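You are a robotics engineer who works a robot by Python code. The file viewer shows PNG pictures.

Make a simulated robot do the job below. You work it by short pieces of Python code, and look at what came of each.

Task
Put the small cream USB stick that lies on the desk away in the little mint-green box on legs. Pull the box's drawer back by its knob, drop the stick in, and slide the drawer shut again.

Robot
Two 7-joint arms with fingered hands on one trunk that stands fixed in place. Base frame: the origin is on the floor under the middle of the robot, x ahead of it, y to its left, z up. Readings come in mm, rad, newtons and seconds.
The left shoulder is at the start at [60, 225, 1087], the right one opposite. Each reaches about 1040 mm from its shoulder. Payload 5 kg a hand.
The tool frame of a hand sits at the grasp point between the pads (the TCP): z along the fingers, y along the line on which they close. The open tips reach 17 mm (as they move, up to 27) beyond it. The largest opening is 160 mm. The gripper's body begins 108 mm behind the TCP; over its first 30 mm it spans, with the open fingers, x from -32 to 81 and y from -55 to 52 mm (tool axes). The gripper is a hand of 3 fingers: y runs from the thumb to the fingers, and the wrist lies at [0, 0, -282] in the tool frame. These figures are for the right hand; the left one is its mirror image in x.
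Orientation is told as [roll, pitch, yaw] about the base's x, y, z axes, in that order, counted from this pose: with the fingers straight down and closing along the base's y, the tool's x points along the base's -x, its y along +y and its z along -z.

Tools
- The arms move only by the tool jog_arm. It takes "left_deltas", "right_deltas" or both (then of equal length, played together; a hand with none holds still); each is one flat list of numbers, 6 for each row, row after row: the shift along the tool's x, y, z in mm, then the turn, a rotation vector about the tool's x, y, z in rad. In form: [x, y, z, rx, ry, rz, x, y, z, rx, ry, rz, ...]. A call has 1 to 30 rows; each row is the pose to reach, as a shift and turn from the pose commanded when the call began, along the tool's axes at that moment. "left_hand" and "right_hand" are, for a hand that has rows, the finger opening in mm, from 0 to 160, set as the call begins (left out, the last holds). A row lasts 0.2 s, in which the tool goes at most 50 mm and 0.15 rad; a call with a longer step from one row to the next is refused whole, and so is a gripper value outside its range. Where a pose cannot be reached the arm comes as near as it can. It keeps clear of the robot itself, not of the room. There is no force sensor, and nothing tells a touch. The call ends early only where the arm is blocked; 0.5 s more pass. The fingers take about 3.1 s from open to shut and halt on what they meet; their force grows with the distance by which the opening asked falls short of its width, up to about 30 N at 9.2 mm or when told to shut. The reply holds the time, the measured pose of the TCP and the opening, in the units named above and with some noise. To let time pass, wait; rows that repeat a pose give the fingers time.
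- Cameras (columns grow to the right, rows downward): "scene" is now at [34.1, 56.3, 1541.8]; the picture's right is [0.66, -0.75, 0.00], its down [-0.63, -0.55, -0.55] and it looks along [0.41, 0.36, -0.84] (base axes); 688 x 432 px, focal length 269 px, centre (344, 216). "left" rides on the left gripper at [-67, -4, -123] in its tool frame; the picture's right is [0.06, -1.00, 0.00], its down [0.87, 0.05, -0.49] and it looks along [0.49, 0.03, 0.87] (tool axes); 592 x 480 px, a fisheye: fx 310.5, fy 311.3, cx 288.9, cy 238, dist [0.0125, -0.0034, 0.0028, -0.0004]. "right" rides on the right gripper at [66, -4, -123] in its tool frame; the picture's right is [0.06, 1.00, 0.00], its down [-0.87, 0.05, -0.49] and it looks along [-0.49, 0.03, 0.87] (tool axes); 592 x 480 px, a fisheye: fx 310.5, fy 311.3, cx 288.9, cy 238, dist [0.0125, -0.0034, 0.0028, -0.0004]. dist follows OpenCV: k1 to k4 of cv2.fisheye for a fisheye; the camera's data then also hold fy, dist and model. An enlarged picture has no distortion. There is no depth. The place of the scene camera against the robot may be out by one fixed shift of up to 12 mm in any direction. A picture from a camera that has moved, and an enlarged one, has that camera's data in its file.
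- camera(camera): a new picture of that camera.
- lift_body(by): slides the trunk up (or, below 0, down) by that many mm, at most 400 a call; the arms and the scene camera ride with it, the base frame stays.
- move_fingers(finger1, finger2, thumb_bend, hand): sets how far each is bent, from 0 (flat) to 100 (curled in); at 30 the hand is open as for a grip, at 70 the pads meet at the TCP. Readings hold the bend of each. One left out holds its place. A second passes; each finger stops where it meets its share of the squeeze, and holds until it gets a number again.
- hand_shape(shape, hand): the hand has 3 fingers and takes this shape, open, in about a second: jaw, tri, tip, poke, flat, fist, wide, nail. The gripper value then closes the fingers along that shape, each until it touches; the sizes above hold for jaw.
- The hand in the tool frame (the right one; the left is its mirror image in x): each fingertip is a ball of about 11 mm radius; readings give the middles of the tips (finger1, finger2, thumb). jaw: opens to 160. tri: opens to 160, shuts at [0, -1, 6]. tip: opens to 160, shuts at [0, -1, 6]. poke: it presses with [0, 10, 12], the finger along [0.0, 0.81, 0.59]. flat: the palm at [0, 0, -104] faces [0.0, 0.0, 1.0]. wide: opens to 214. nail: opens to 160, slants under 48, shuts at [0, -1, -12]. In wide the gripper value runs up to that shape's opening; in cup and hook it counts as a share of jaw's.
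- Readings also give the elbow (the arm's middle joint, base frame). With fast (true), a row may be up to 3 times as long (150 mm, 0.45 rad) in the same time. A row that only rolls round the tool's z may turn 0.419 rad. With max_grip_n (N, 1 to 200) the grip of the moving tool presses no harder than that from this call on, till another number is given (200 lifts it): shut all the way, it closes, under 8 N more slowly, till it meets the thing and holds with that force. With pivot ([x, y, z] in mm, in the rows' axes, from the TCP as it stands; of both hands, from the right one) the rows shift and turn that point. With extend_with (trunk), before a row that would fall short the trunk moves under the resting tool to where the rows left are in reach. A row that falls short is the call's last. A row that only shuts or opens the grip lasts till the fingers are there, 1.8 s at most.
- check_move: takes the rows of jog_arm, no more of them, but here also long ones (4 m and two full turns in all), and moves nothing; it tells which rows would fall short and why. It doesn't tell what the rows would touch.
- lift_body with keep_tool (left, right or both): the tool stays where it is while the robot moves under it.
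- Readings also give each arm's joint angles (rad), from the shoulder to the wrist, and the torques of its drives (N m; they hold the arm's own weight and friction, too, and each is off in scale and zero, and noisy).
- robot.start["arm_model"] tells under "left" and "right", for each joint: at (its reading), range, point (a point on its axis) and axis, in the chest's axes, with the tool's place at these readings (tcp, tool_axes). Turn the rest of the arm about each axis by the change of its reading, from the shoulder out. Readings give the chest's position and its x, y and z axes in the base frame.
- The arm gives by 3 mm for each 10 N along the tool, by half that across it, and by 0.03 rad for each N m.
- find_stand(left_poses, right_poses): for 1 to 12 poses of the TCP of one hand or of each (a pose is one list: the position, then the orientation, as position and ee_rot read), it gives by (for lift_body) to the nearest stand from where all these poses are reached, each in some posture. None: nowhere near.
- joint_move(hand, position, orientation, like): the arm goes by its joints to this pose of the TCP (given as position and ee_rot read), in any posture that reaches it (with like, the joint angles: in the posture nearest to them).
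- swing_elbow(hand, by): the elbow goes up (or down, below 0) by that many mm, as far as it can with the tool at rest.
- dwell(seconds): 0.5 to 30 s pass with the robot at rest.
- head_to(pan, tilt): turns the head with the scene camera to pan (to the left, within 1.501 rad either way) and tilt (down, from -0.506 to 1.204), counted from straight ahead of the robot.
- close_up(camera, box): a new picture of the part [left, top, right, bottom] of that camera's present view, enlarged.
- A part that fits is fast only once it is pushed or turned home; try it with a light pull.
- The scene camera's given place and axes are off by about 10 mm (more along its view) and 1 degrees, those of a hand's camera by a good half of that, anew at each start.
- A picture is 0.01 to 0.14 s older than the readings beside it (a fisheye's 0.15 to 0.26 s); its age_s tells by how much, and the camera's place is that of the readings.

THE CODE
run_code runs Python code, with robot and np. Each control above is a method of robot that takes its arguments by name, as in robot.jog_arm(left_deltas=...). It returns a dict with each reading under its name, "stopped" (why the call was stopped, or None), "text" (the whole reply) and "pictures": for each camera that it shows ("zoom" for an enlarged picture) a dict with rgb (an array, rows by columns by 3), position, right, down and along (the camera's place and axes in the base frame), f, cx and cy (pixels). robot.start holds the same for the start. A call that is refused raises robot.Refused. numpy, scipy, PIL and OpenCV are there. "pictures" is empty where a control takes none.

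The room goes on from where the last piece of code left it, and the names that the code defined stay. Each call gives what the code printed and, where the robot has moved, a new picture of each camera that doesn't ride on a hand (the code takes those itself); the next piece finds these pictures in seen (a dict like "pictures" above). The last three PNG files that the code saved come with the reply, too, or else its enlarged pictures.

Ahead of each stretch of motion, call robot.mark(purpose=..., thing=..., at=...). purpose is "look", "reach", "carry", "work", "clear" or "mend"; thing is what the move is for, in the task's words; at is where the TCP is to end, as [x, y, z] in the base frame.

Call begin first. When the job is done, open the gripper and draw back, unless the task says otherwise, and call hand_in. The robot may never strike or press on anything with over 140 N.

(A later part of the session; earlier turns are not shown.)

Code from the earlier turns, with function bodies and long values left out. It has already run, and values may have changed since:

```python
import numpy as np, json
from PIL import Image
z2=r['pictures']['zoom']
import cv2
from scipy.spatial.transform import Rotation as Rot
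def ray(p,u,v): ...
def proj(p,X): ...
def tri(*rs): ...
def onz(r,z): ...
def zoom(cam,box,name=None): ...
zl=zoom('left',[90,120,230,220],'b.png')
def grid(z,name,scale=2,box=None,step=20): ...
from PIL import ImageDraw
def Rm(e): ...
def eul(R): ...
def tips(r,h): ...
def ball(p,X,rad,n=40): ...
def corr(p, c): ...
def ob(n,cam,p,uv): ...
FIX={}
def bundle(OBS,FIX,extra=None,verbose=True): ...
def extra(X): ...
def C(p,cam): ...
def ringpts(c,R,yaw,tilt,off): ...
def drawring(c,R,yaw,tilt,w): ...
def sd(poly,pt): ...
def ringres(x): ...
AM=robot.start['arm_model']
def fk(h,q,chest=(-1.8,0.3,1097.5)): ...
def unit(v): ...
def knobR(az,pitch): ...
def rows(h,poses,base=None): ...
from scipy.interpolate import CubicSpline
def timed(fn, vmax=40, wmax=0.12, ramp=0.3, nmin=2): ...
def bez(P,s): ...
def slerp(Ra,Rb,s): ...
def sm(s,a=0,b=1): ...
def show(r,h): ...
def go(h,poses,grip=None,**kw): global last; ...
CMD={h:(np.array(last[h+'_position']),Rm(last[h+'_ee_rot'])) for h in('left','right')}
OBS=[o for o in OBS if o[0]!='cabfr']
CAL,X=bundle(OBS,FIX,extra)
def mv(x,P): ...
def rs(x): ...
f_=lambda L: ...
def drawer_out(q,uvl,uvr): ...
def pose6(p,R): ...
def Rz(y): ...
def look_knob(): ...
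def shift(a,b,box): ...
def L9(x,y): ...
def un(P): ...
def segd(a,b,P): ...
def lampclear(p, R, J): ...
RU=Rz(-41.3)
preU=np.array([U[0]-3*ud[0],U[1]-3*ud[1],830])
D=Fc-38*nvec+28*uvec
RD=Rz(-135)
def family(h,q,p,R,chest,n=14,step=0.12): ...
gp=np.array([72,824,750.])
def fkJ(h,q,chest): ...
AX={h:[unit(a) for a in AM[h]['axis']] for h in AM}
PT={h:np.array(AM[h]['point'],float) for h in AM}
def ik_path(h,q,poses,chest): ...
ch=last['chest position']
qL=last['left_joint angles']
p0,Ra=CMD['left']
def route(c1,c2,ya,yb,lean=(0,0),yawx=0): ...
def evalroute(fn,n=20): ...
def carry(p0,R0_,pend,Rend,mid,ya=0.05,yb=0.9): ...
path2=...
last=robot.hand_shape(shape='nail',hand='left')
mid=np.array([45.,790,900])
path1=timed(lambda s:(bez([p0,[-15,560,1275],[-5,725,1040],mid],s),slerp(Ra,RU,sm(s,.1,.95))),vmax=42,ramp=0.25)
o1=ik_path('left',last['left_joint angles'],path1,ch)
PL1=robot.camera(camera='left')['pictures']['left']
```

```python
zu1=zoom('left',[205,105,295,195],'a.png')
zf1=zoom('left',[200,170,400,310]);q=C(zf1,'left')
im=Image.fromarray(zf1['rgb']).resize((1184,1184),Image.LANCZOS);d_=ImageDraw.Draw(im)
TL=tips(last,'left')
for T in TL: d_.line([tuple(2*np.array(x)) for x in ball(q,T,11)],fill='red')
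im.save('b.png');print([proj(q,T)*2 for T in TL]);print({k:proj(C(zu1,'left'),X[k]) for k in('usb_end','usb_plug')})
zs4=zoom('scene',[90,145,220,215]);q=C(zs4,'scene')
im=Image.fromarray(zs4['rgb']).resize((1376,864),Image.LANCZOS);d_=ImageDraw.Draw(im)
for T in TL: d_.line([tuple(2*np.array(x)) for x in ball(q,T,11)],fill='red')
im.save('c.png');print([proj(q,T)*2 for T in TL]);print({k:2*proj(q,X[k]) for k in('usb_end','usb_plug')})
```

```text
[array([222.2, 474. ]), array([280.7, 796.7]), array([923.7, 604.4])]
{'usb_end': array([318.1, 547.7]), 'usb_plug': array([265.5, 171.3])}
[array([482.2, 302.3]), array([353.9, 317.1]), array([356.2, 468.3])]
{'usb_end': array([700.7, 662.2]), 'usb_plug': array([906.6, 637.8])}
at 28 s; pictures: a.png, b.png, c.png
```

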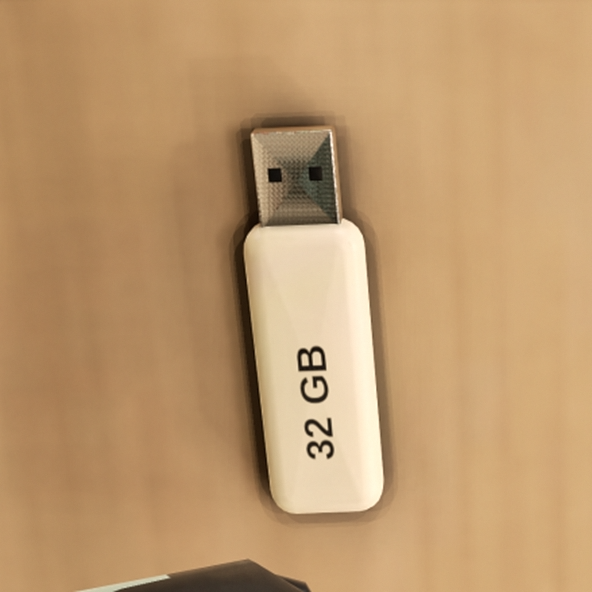

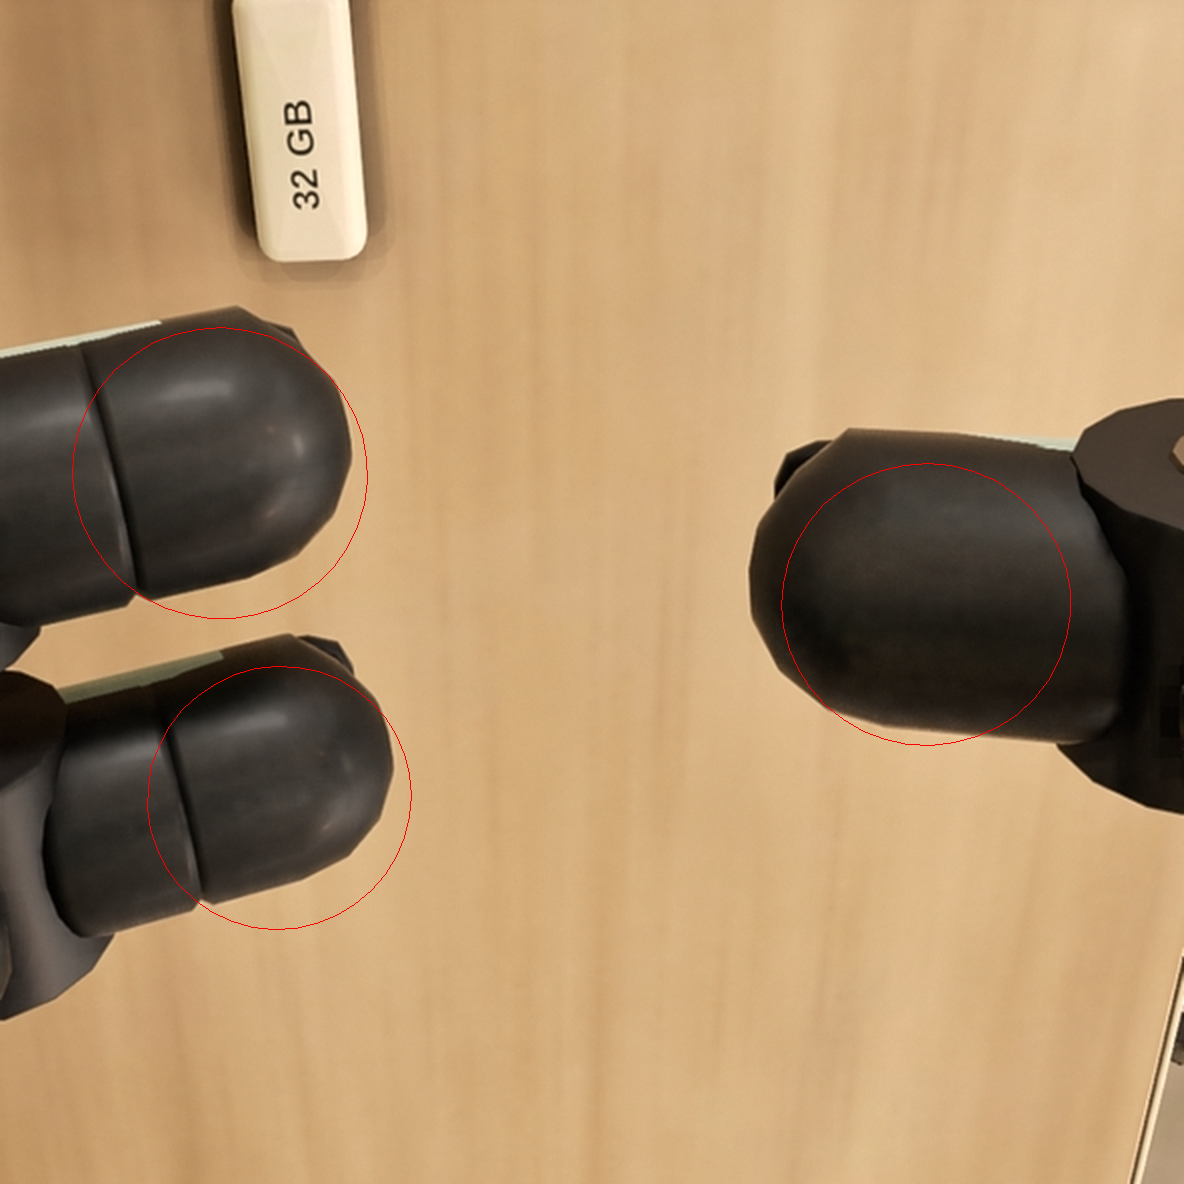

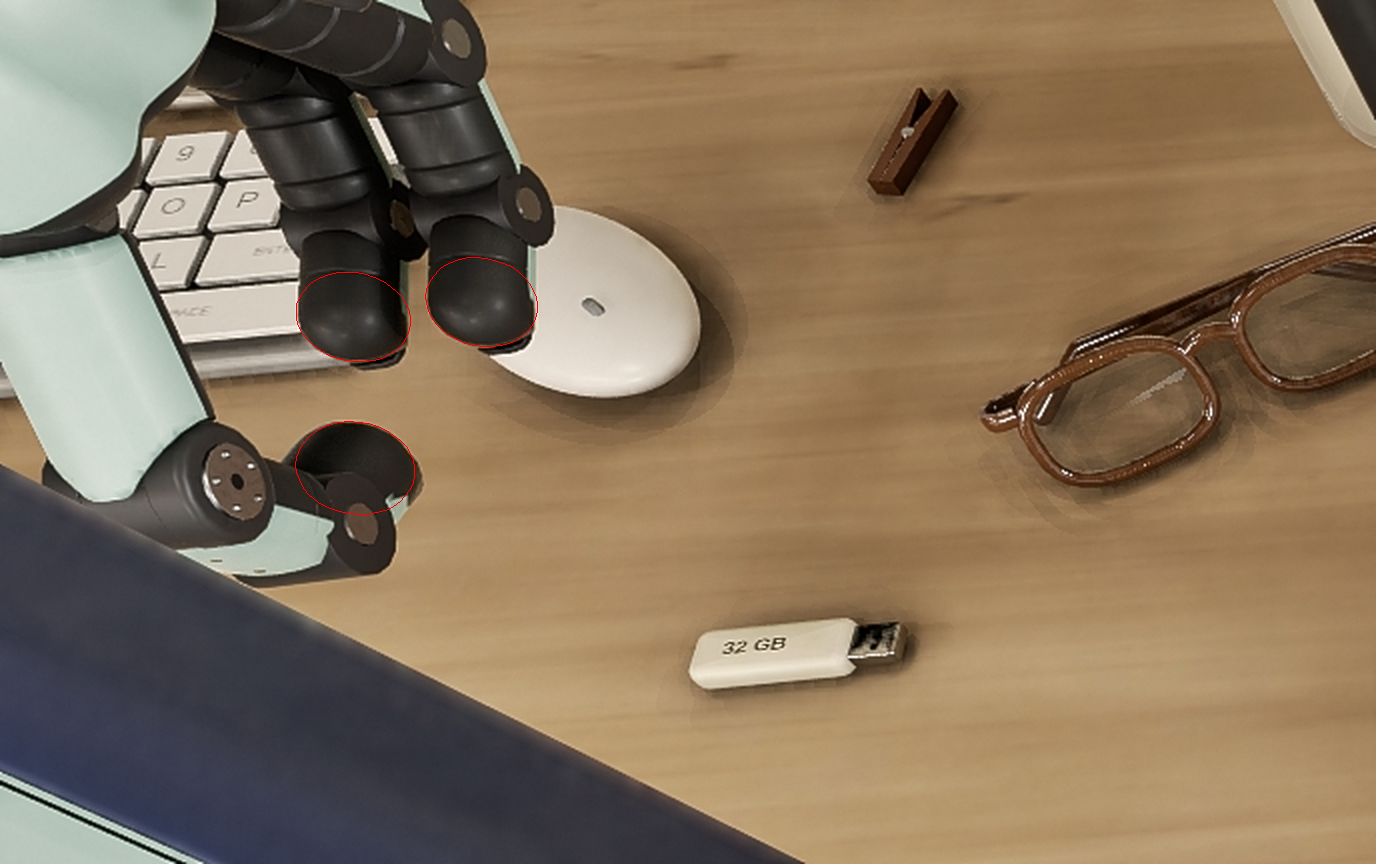

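```python
OBS=[o for o in OBS if not(o[0] in('left0','left2') and o[1]=='left') and not(o[0] in('right0','right2') and o[1]=='right') and o[0] not in('usb_end','usb_plug')]
for k,(a,b,c,d_) in {'txt':((316,402),(754/2,646/2),(391,317),(162,248)),'holes':((295,174),(878/2,637/2),(417,278),(206,243.5))}.items():
    ob(k,'left',zu1,a);ob(k,'scene',zs4,b);ob(k,'left',zl,c);ob(k,'scene',z2,d_)
ob('mousewheel','scene',zs4,(593/2,306/2))
ob('pegb','scene',zs4,(907/2,133/2));ob('pegb','left',PL1,(128/2,368/2))
for i,(a,b) in enumerate((((209,450),(483,303)),((265,764),(352,316)),((899,580),(359,468)))):
    FIX['ln%d'%i]=TL[i];ob('ln%d'%i,'left',zf1,np.array(a)/2);ob('ln%d'%i,'scene',zs4,np.array(b)/2)
def extra(X):
    return [(X['ftl'][2]-X['ftr'][2])/1,(X['fbl'][2]-X['fbr'][2])/1,(X['tbl'][2]-X['tbr'][2]),(X['tbl'][2]-X['ftl'][2])/2,*(X['ftl']-X['fbl'])[:2],*(X['ftr']-X['fbr'])[:2],(X['txt'][2]-X['holes'][2]-2)/1]
X1=X;CAL1=CAL
CAL,X=bundle(OBS,FIX,extra)
q=C(zu1,'left');zt=X['txt'][2]
cs={k:onz(ray(q,*uv),zt-3) for k,uv in{'tl':(245,245),'tr':(364,238),'bl':(269,490),'br':(384,484),'end':(327,513),'neck':(303,222),'plug':(292,127),'pl':(252,140),'pr':(335,136)}.items()}
print(cs);print('width',np.linalg.norm(cs['tl']-cs['tr']),np.linalg.norm(cs['bl']-cs['br']),'body',np.linalg.norm(cs['end']-cs['neck']),'all',np.linalg.norm(cs['end']-cs['plug']),'plug w',np.linalg.norm(cs['pl']-cs['pr']))
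ud=unit(cs['tl']+cs['tr']-cs['bl']-cs['br']);print(np.degrees(np.arctan2(ud[1],ud[0])),(cs['end']+cs['neck'])/2)
```

```text
scene [ 2.6 -3.6  7.3] [-2.4 18.1 23. ]
left [ -2.8   3.8 -11.4] [ 4.9 -2.2  6.2]
right [-3.9  1.7 -6.5] [-9.8  2.5  1.6]
estop [179.8 138.4 267.4] [('left', np.float64(1.5)), ('right', np.float64(1.3))]
fbl [374.6 555.2 856.5] [('scene', np.float64(1.0)), ('right', np.float64(1.4)), ('left', np.float64(0.9)), ('right', np.float64(1.0))]
fbr [551.1 383.3 856.2] [('scene', np.float64(2.2)), ('right', np.float64(0.3))]
framebr [498.6 798.6 753.3] [('left', np.float64(1.4)), ('scene', np.float64(3.8))]
ftl [374.1 555.4 988.8] [('scene', np.float64(3.3)), ('right', np.float64(1.3)), ('left', np.float64(2.1)), ('right', np.float64(1.1))]
ftr [551.2 383.7 988.8] [('scene', np.float64(1.6)), ('right', np.float64(1.1)), ('right', np.float64(0.2))]
holes [ 90.9 797.2 756. ] [('left', np.float64(0.2)), ('scene', np.float64(0.3)), ('left', np.float64(0.1)), ('scene', np.float64(1.1))]
kbd [  45.3 1031.2  748.2] [('scene', np.float64(0.7)), ('left', np.float64(0.3))]
knob [448.  455.3 922.1] [('scene', np.float64(0.6)), ('right', np.float64(0.7)), ('left', np.float64(2.3)), ('right', np.float64(0.5))]
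lampbtn [197.2 617.4 763.7] [('scene', np.float64(1.3)), ('right', np.float64(1.0))]
mousewheel [103.5 959.3 776.8] [('scene', np.float64(0.2)), ('left', np.float64(0.3)), ('scene', np.float64(0.3))]
pegb [212.4 975.1 760.5] [('scene', np.float64(0.2)), ('left', np.float64(0.0))]
pegred [152.5 586.6 750.6] [('scene', np.float64(0.6)), ('right', np.float64(0.5))]
tbl [491.5 676.2 991. ] [('scene', np.float64(0.4)), ('right', np.float64(0.4))]
tbr [665.3 498.  991.2] [('scene', np.float64(1.8)), ('right', np.float64(0.5))]
txt [ 66.6 819.9 757.9] [('left', np.float64(0.5)), ('scene', np.float64(1.2)), ('left', np.float64(0.5)), ('scene', np.float64(1.4))]
[('left0', 'scene', np.float64(0.6)), ('left1', 'scene', np.float64(2.2)), ('left2', 'scene', np.float64(2.0)), ('right0', 'scene', np.float64(1.3)), ('right2', 'scene', np.float64(1.6)), ('rb0', 'right', np.float64(0.9)), ('rb2', 'right', np.float64(2.1)), ('rb1', 'right', np.float64(0.9)), ('ln0', 'left', np.float64(0.3)), ('ln0', 'scene', np.float64(0.7)), ('ln1', 'left', np.float64(0.3)), ('ln1', 'scene', np.float64(0.2)), ('ln2', 'left', np.float64(0.3)), ('ln2', 'scene', np.float64(1.0))]
{'tl': array([ 89.8, 810.2, 754.9]), 'tr': array([ 77.9, 797. , 754.9]), 'bl': array([ 62.7, 836.3, 754.9]), 'br': array([ 50.3, 822.7, 754.9]), 'end': array([ 53.6, 832.7, 754.9]), 'neck': array([ 85.9, 801.6, 754.9]), 'plug': array([ 95.7, 792.8, 754.9]), 'pl': array([ 98.7, 798.2, 754.9]), 'pr': array([ 90.5, 789.3, 754.9])}
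width 17.813637298514603 18.365408274956405 body 44.79238251036397 all 58.01404814575687 plug w 12.087576433819638
-43.49317714329497 [ 69.7 817.2 754.9]
at 28 s; pictures: none, as the robot has not moved
```

```python
Uc=(cs['end']+cs['neck'])/2+1.5*ud;RU=Rz(-43.5)
robot.mark(purpose='reach',thing='the cream USB stick',at=[float(Uc[0]),float(Uc[1]),752.])
p0,Ra=CMD['left'];pe=np.array([Uc[0],Uc[1],792.])
path=timed(lambda s:(bez([p0,[pe[0],pe[1],850],pe],s),slerp(Ra,RU,s)),vmax=26)
go('left',path);
zu2=zoom('left',[225,135,385,295]);q=C(zu2,'left')
im=Image.fromarray(zu2['rgb']).resize((1184,1184),Image.LANCZOS);d_=ImageDraw.Draw(im)
TL2=tips(last,'left')
for T in TL2: d_.line([tuple(2*np.array(x)) for x in ball(q,T,11)],fill='red')
for k in('txt','holes'): d_.line([tuple(2*np.array(x)) for x in ball(q,X[k],0.7)],fill='blue');print(k,proj(q,X[k])*2)
im.save('b.png');print([proj(q,T)*2 for T in TL2])
zs5=zoom('scene',[125,165,205,215]);q=C(zs5,'scene')
im=Image.fromarray(zs5['rgb']).resize((1376,864),Image.LANCZOS);d_=ImageDraw.Draw(im)
for T in TL2: d_.line([tuple(2*np.array(x)) for x in ball(q,T,11)],fill='red')
im.save('c.png');print([proj(q,T)*2 for T in TL2])
```

```text
left t 29.6 stopped None pos [69.2, 814.1, 791.0] rot [-0.003, -0.004, -0.755] gap 30.8 tips [[-15.1, 26.2, -12.2], [15.1, 26.0, -12.2], [-0.5, -27.0, -13.2]] bend [67.0, 67.0, 53.0]
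  q [-0.831, -0.641, -1.948, 1.548, -1.143, 1.26, -0.529] tau [1.62, 21.58, 8.12, -5.88, 0.1, -0.15, -0.07] elbow [-84.6, 531.4, 1208.4] chest [0.7, 0.2, 997.4]
  cmd [ 70.8 816.1 792. ] err(tool) [-0.2 -2.6  1. ] fk [ 70.7 814.  780.3]
txt [497.9 580.1]
holes [468.1 184.3]
[array([109.1, 595.9]), array([177.4, 989.9]), array([954.2, 754.3])]
[array([641.6, 332.3]), array([464.2, 349.8]), array([473.8, 575.1])]
at 30 s; pictures: scene, b.png, c.png
```

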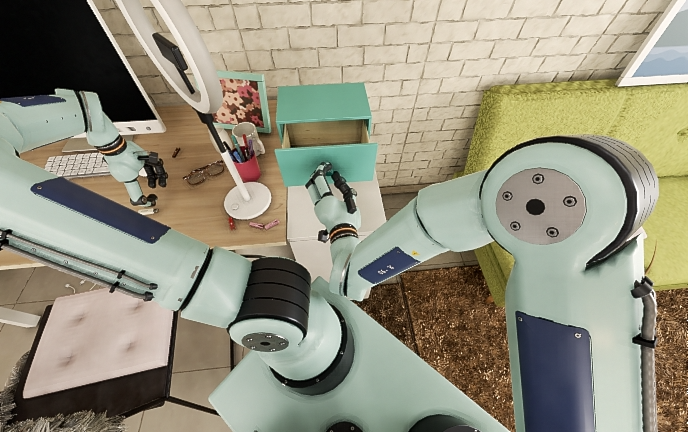

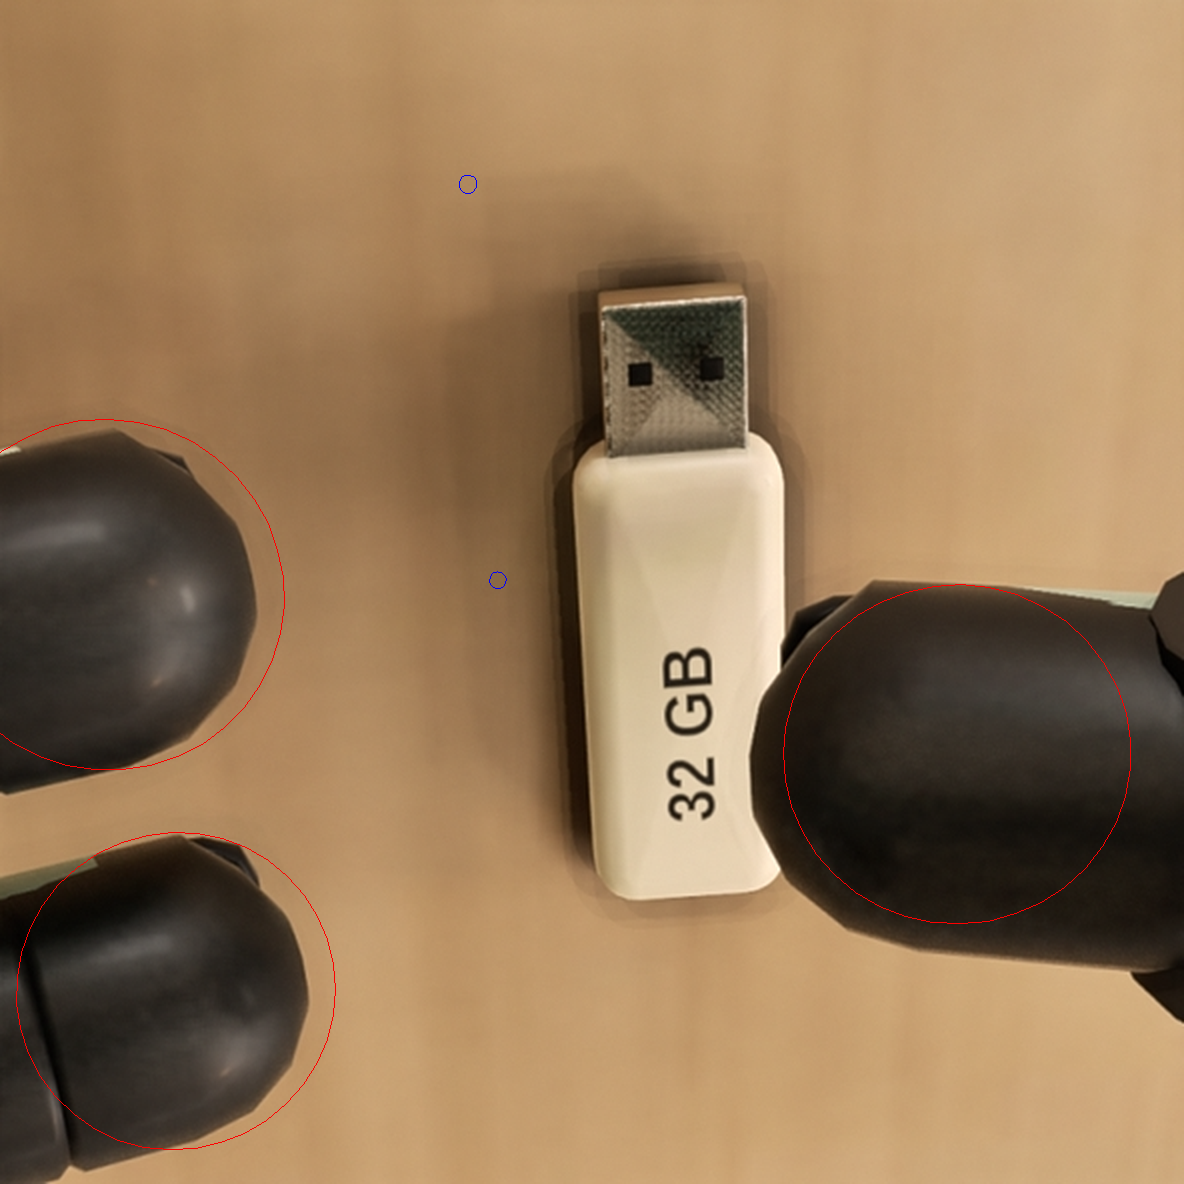

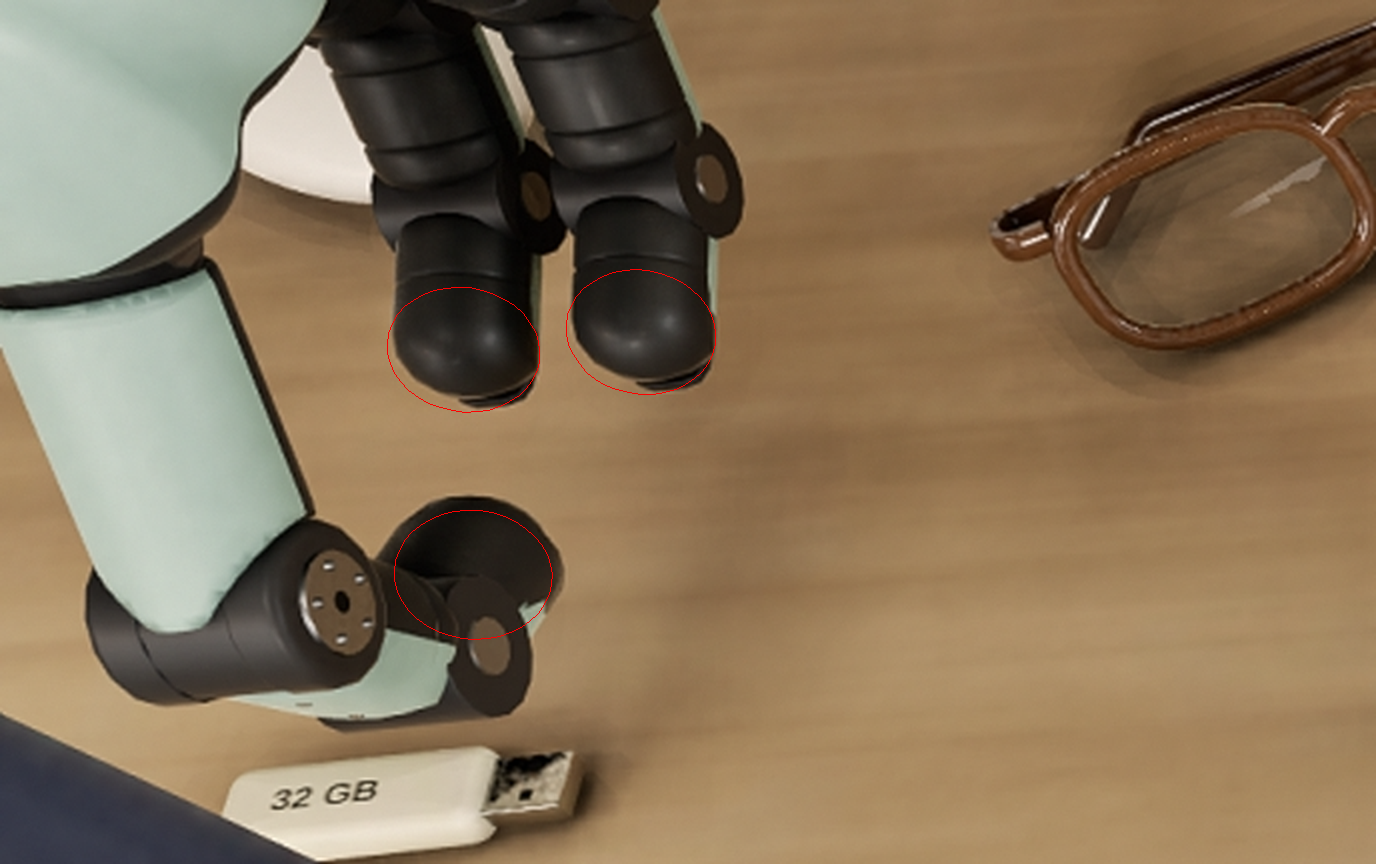

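```python
print('old pictures: left',onz(ray(C(zu2,'left'),689/2,733/2),758),'scene',onz(ray(C(zs5,'scene'),324/2,795/2),758),zu2['age_s'],zs5['age_s'],'was',X['txt'])
r=robot.camera(camera='left');PL3=r['pictures']['left'];print(r['text'][:200],PL3['age_s']);Image.fromarray(PL3['rgb']).resize((1184,960),Image.LANCZOS).save('a.png')
zs6=zoom('scene',[90,160,220,240]);Image.fromarray(zs6['rgb']).resize((1376,864),Image.LANCZOS).save('b.png')
```

```text
old pictures: left [ 44.  819.1 758. ] scene [  9.4 822.6 758. ] 0.248 0.109 was [ 66.6 819.9 757.9]
taken 0.248
at 30 s; pictures: a.png, b.png
```

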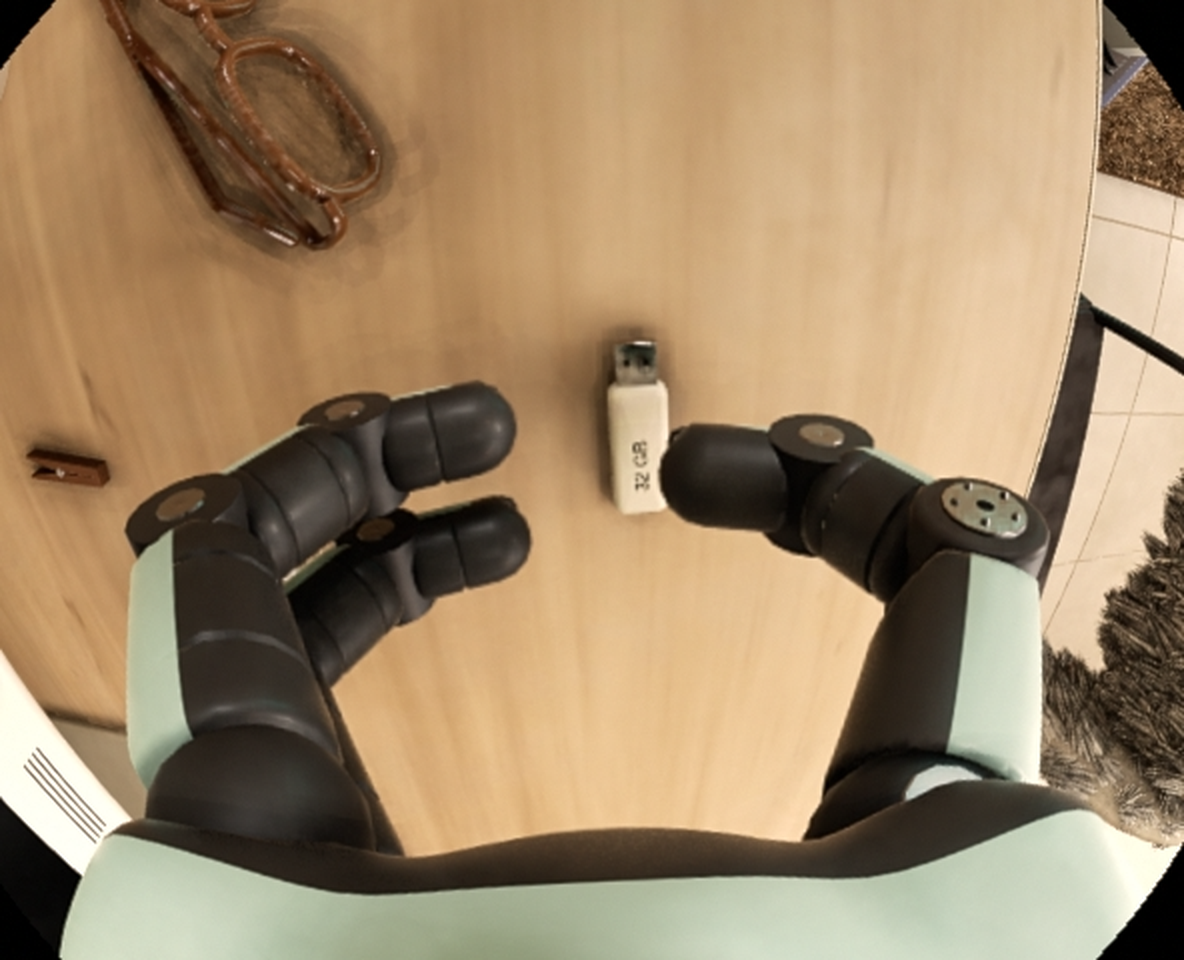

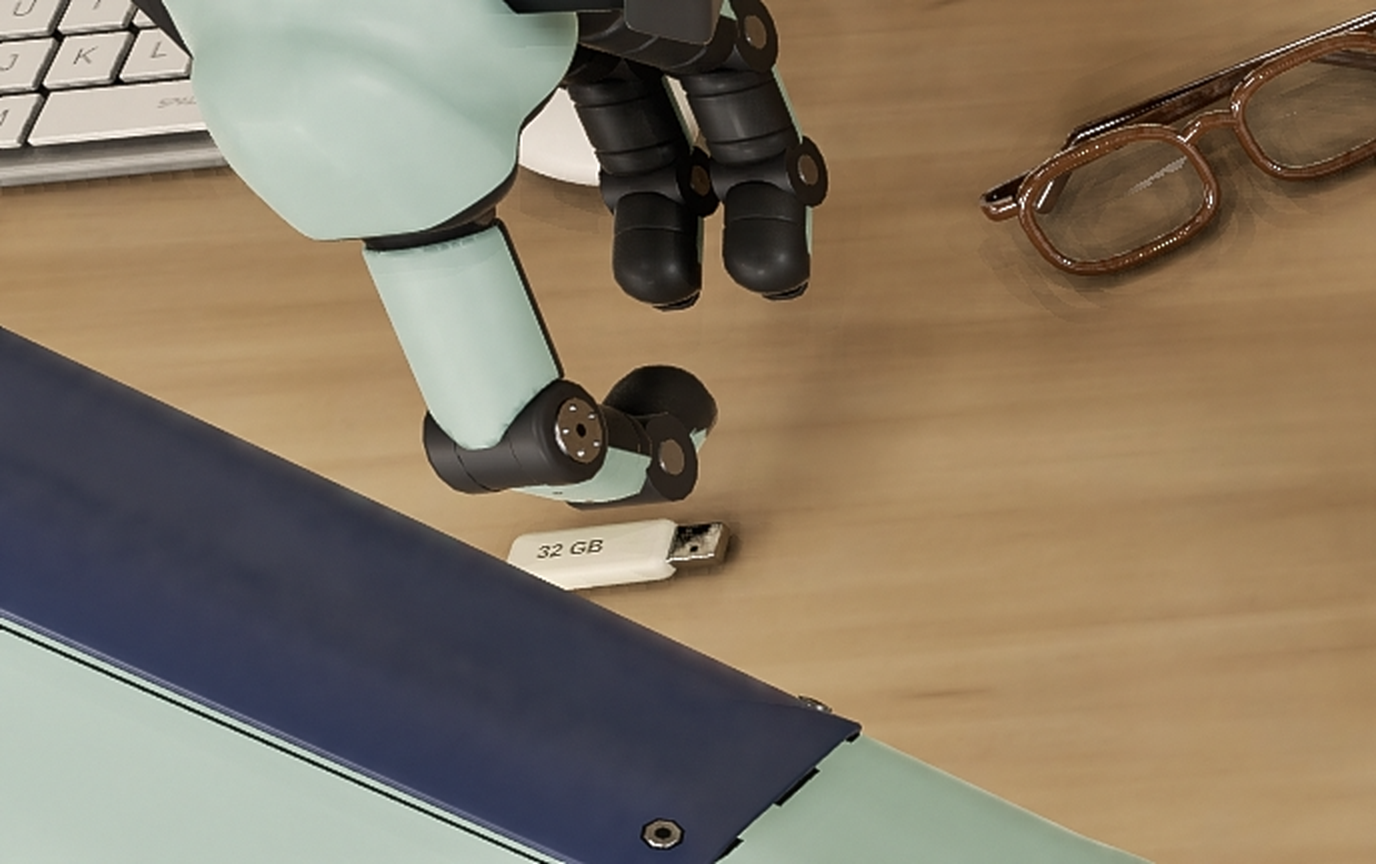

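```python
last=robot.dwell(seconds=0.5);show(last,'left')
PL3=robot.camera(camera='left')['pictures']['left'];print(PL3['age_s']);Image.fromarray(PL3['rgb']).resize((1184,960),Image.LANCZOS).save('a.png')
zs6=zoom('scene',[90,160,220,240]);Image.fromarray(zs6['rgb']).resize((1376,864),Image.LANCZOS).save('b.png')
```

```text
left t 30.1 stopped None pos [69.2, 814.1, 791.4] rot [-0.003, -0.002, -0.755] gap 30.8 tips [[-15.1, 26.2, -12.2], [15.1, 26.0, -12.2], [-0.5, -27.0, -13.2]] bend [67.0, 67.0, 53.0]
  q [-0.831, -0.641, -1.948, 1.55, -1.143, 1.26, -0.529] tau [0.98, 21.45, 7.63, -6.18, 0.07, -0.04, -0.11] elbow [-84.6, 531.4, 1208.4] chest [0.7, 0.1, 997.4]
  cmd [ 70.8 816.1 792. ] err(tool) [-0.2 -2.6  0.6] fk [ 71.  813.  779.8]
0.258
at 30 s; pictures: scene, a.png, b.png
```

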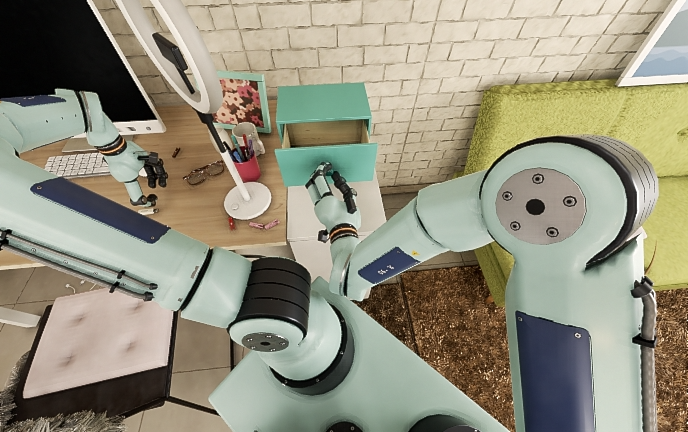

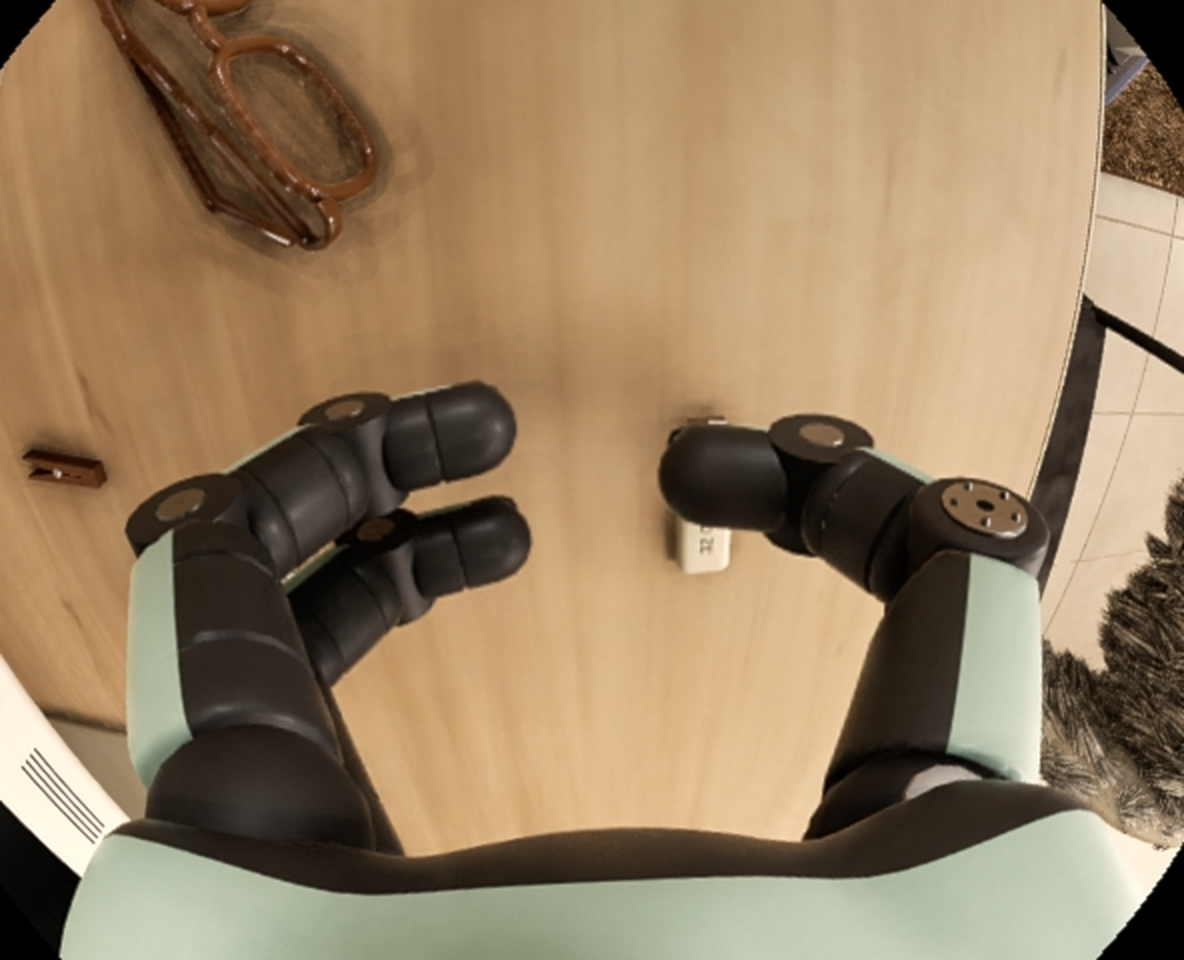

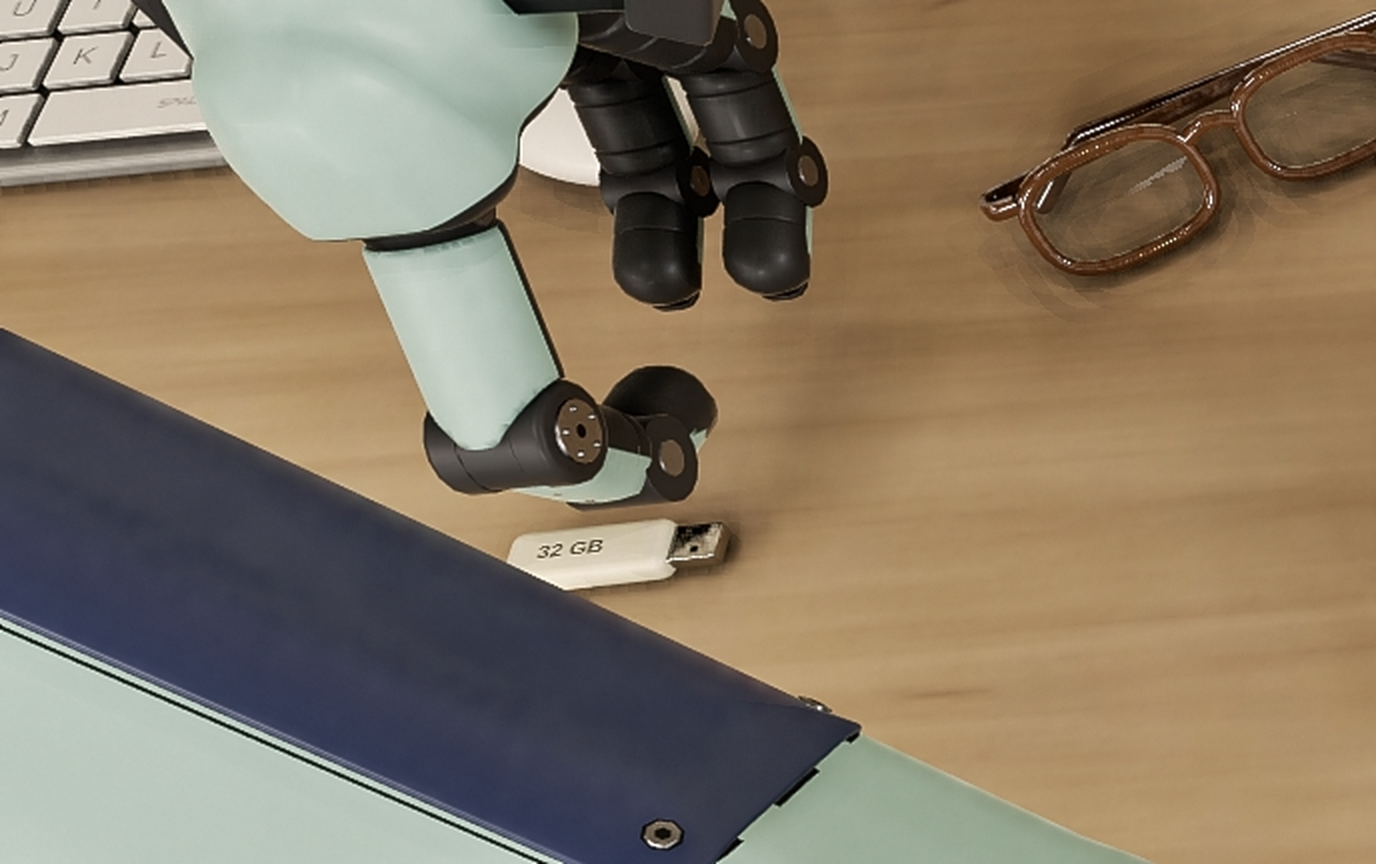

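```python
zu3=zoom('left',[300,195,400,295],'a.png')
print('plug width depth check',12.0*zu2['f']/(140/2), (onz(ray(C(zu2,'left'),676/2,372/2),756)-C(zu2,'left')['position'])@C(zu2,'left')['along'])
print('peg', tri(ray(C(PL1,'left'),128/2,368/2),ray(C(PL3,'left'),59/2,474/2)))
```

```text
plug width depth check 185.27999999999997 177.82196238245294
peg (array([213. , 978.2, 756.9]), [0.9, 0.9])
at 30 s; pictures: a.png
```

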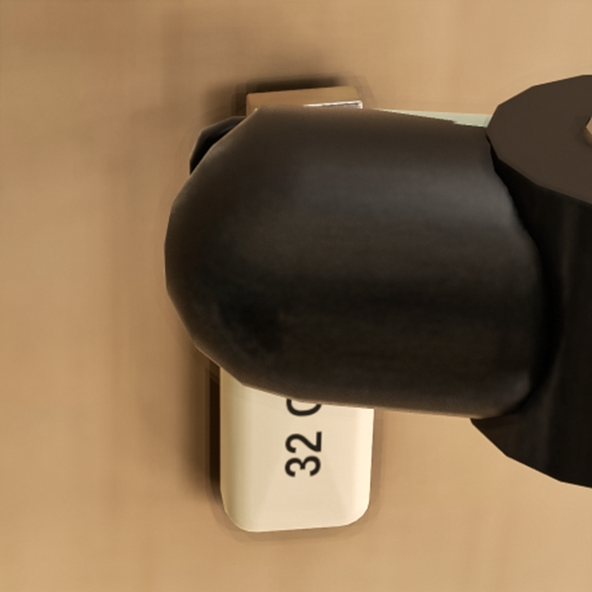

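```python
print('32',tri(ray(C(zu3,'left'),303,454),ray(C(zs6,'scene'),550/2,551/2)))
for z in(750,754,758,762):
    a=[onz(ray(C(zu1,'left'),*uv),z+dz) for uv,dz in(((295,174),-2),((316,402),0),((254,365),-3),((375,360),-3),((327,513),-2))]
    b=[onz(ray(C(zu2,'left'),*(np.array(uv)/2)),z+dz) for uv,dz in(((676,372),-2),((689,733),0),((577,560),-3),((785,553),-3),((688,897),-2))]
    print(z,[round(float(np.linalg.norm(x[i]-x[j])),2) for i,j in((0,1),(0,4),(2,3)) for x in(a,b)])
q=C(zu3,'left')
for z in(754,758):
    e=onz(ray(q,296,530),z-2);t32=onz(ray(q,303,454),z);pl=onz(ray(q,304,104),z-2)
    l1=onz(ray(q,220,380),z-3);l2=onz(ray(q,223,500),z-3);r1=onz(ray(q,374,415),z-3);r2=onz(ray(q,370,495),z-3)
    print(z,'end',e,'32',t32,'plug',pl,np.degrees(np.arctan2(*(pl-e)[1::-1])),np.linalg.norm(pl-e),np.degrees(np.arctan2(*(l1-l2+r1-r2)[1::-1])))
```

```text
32 (array([  5.7, 825.4, 758.8]), [0.1, 0.1])
750 [34.0, 34.34, 52.83, 53.62, 19.19, 18.81]
754 [33.52, 33.55, 52.1, 52.42, 18.92, 18.39]
758 [33.04, 32.76, 51.36, 51.22, 18.65, 17.97]
762 [32.55, 31.97, 50.62, 50.03, 18.39, 17.55]
754 end [ -7.1 836.2 752. ] 32 [  2.5 827.  754. ] plug [ 36.8 796.1 752. ] -42.408227109723555 59.402184321118355 -42.01739590185086
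758 end [ -4.2 834.6 756. ] 32 [  5.3 825.6 758. ] plug [ 38.7 795.5 756. ] -42.40822710972365 58.04841487242209 -42.01739590185085
at 30 s; pictures: none, as the robot has not moved
```

```python
ud=np.array([np.cos(np.radians(-42.3)),np.sin(np.radians(-42.3)),0]);Uc=np.array([-4.5,834.8,0])+24*ud;RU=Rz(-42.3)
robot.mark(purpose='reach',thing='the cream USB stick, at its new place',at=[float(Uc[0]),float(Uc[1]),752.])
p0,Ra=CMD['left'];pe=np.array([Uc[0],Uc[1],773.])
path=timed(lambda s:(bez([p0,[pe[0],pe[1],794],pe],s),slerp(Ra,RU,s)),vmax=16)
go('left',path+[path[-1]]);
def look_stick():
    z=zoom('left',[225,135,385,295]);q=C(z,'left')
    im=Image.fromarray(z['rgb']).resize((1184,1184),Image.LANCZOS);d_=ImageDraw.Draw(im)
    for T in tips(last,'left'): d_.line([tuple(2*np.array(x)) for x in ball(q,T,11)],fill='red')
    im.save('b.png');return z
zu4=look_stick()
```

```text
left t 31.7 stopped None pos [13.3, 817.9, 772.8] rot [-0.003, -0.005, -0.737] gap 30.8 tips [[-15.1, 26.2, -12.2], [15.1, 26.0, -12.2], [-0.5, -27.0, -13.2]] bend [67.0, 67.0, 53.0]
  q [-0.749, -0.688, -1.958, 1.536, -1.145, 1.229, -0.599] tau [2.31, 22.01, 7.78, -6.03, 0.08, -0.16, -0.05] elbow [-113.3, 523.8, 1199.4] chest [0.7, 0.2, 997.4]
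  cmd [ 13.3 818.6 773. ] err(tool) [-0.5 -0.5  0.2] fk [ 13.2 816.8 760.8]
at 32 s; pictures: scene, b.png
```

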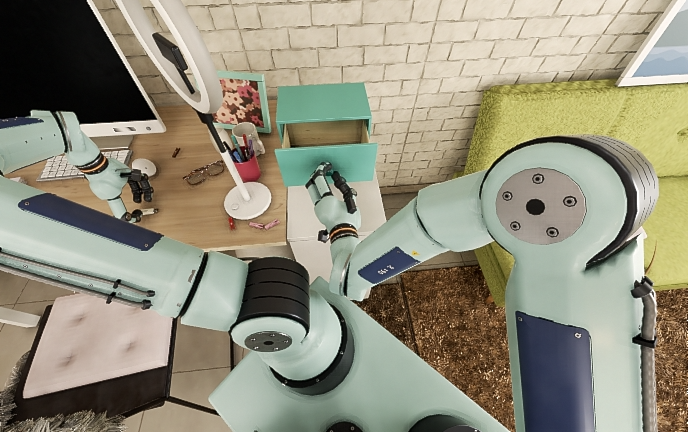

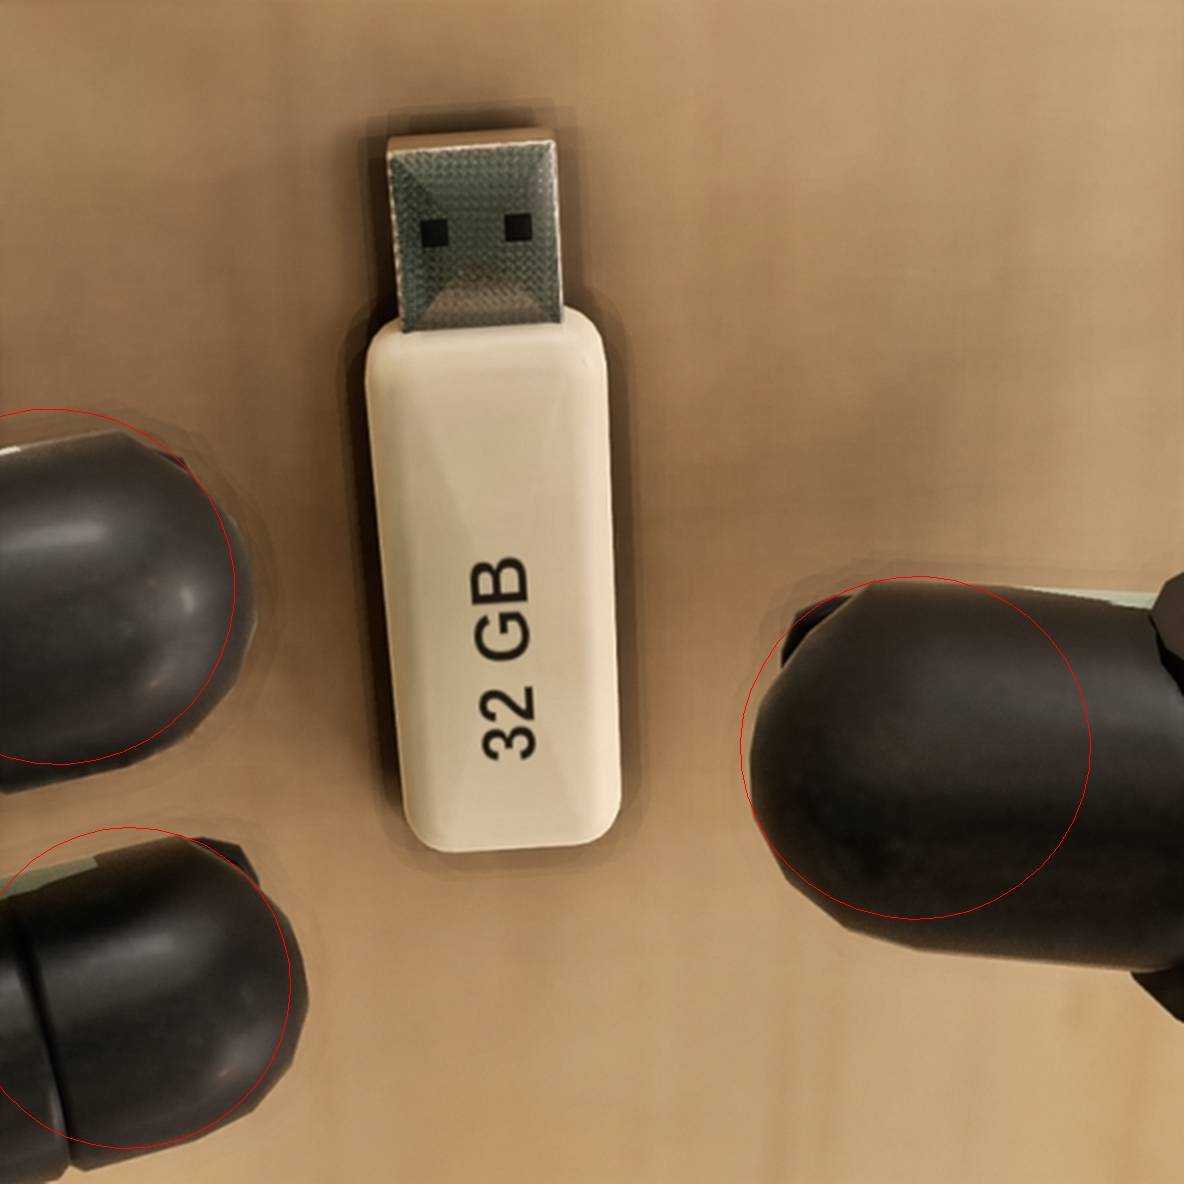

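```python
q=C(zu4,'left');Rt=Rm(last['left_ee_rot']);Pt=np.array(last['left_position'])
o,d=ray(q,476/2,230/2);H=o+d*(12*zu4['f']/(165/2))/(d@q['along']);print('plug top by width',H)
for k,uv in{'neck':(483,320),'end':(515,850)}.items(): print(k,Rt.T@(onz(ray(q,uv[0]/2,uv[1]/2),754)-Pt))
p0=CMD['left'][0]
go('left',[(np.array([p0[0],p0[1],z]),RU) for z in(769,762,756,752,749.5)])
zu5=look_stick()
zs7=zoom('scene',[110,180,180,230],'c.png')
```

```text
plug top by width [ 32.3 799.4 751.5]
neck [-20.5  -1.   18.9]
end [24.8 -0.6 18.7]
left t 33.0 stopped None pos [13.0, 816.6, 750.2] rot [-0.003, -0.005, -0.737] gap 30.8 tips [[-15.1, 26.2, -12.2], [15.1, 26.0, -12.2], [-0.5, -27.0, -13.2]] bend [67.0, 67.0, 53.0]
  q [-0.773, -0.719, -1.983, 1.543, -1.169, 1.192, -0.56] tau [2.18, 22.31, 7.95, -5.51, 0.06, -0.14, -0.06] elbow [-113.1, 530.2, 1185.0] chest [0.7, 0.2, 997.4]
  cmd [ 13.3 818.6 749.5] err(tool) [-1.2 -1.7 -0.7] fk [ 14.2 817.7 739. ]
at 33 s; pictures: scene, b.png, c.png
```

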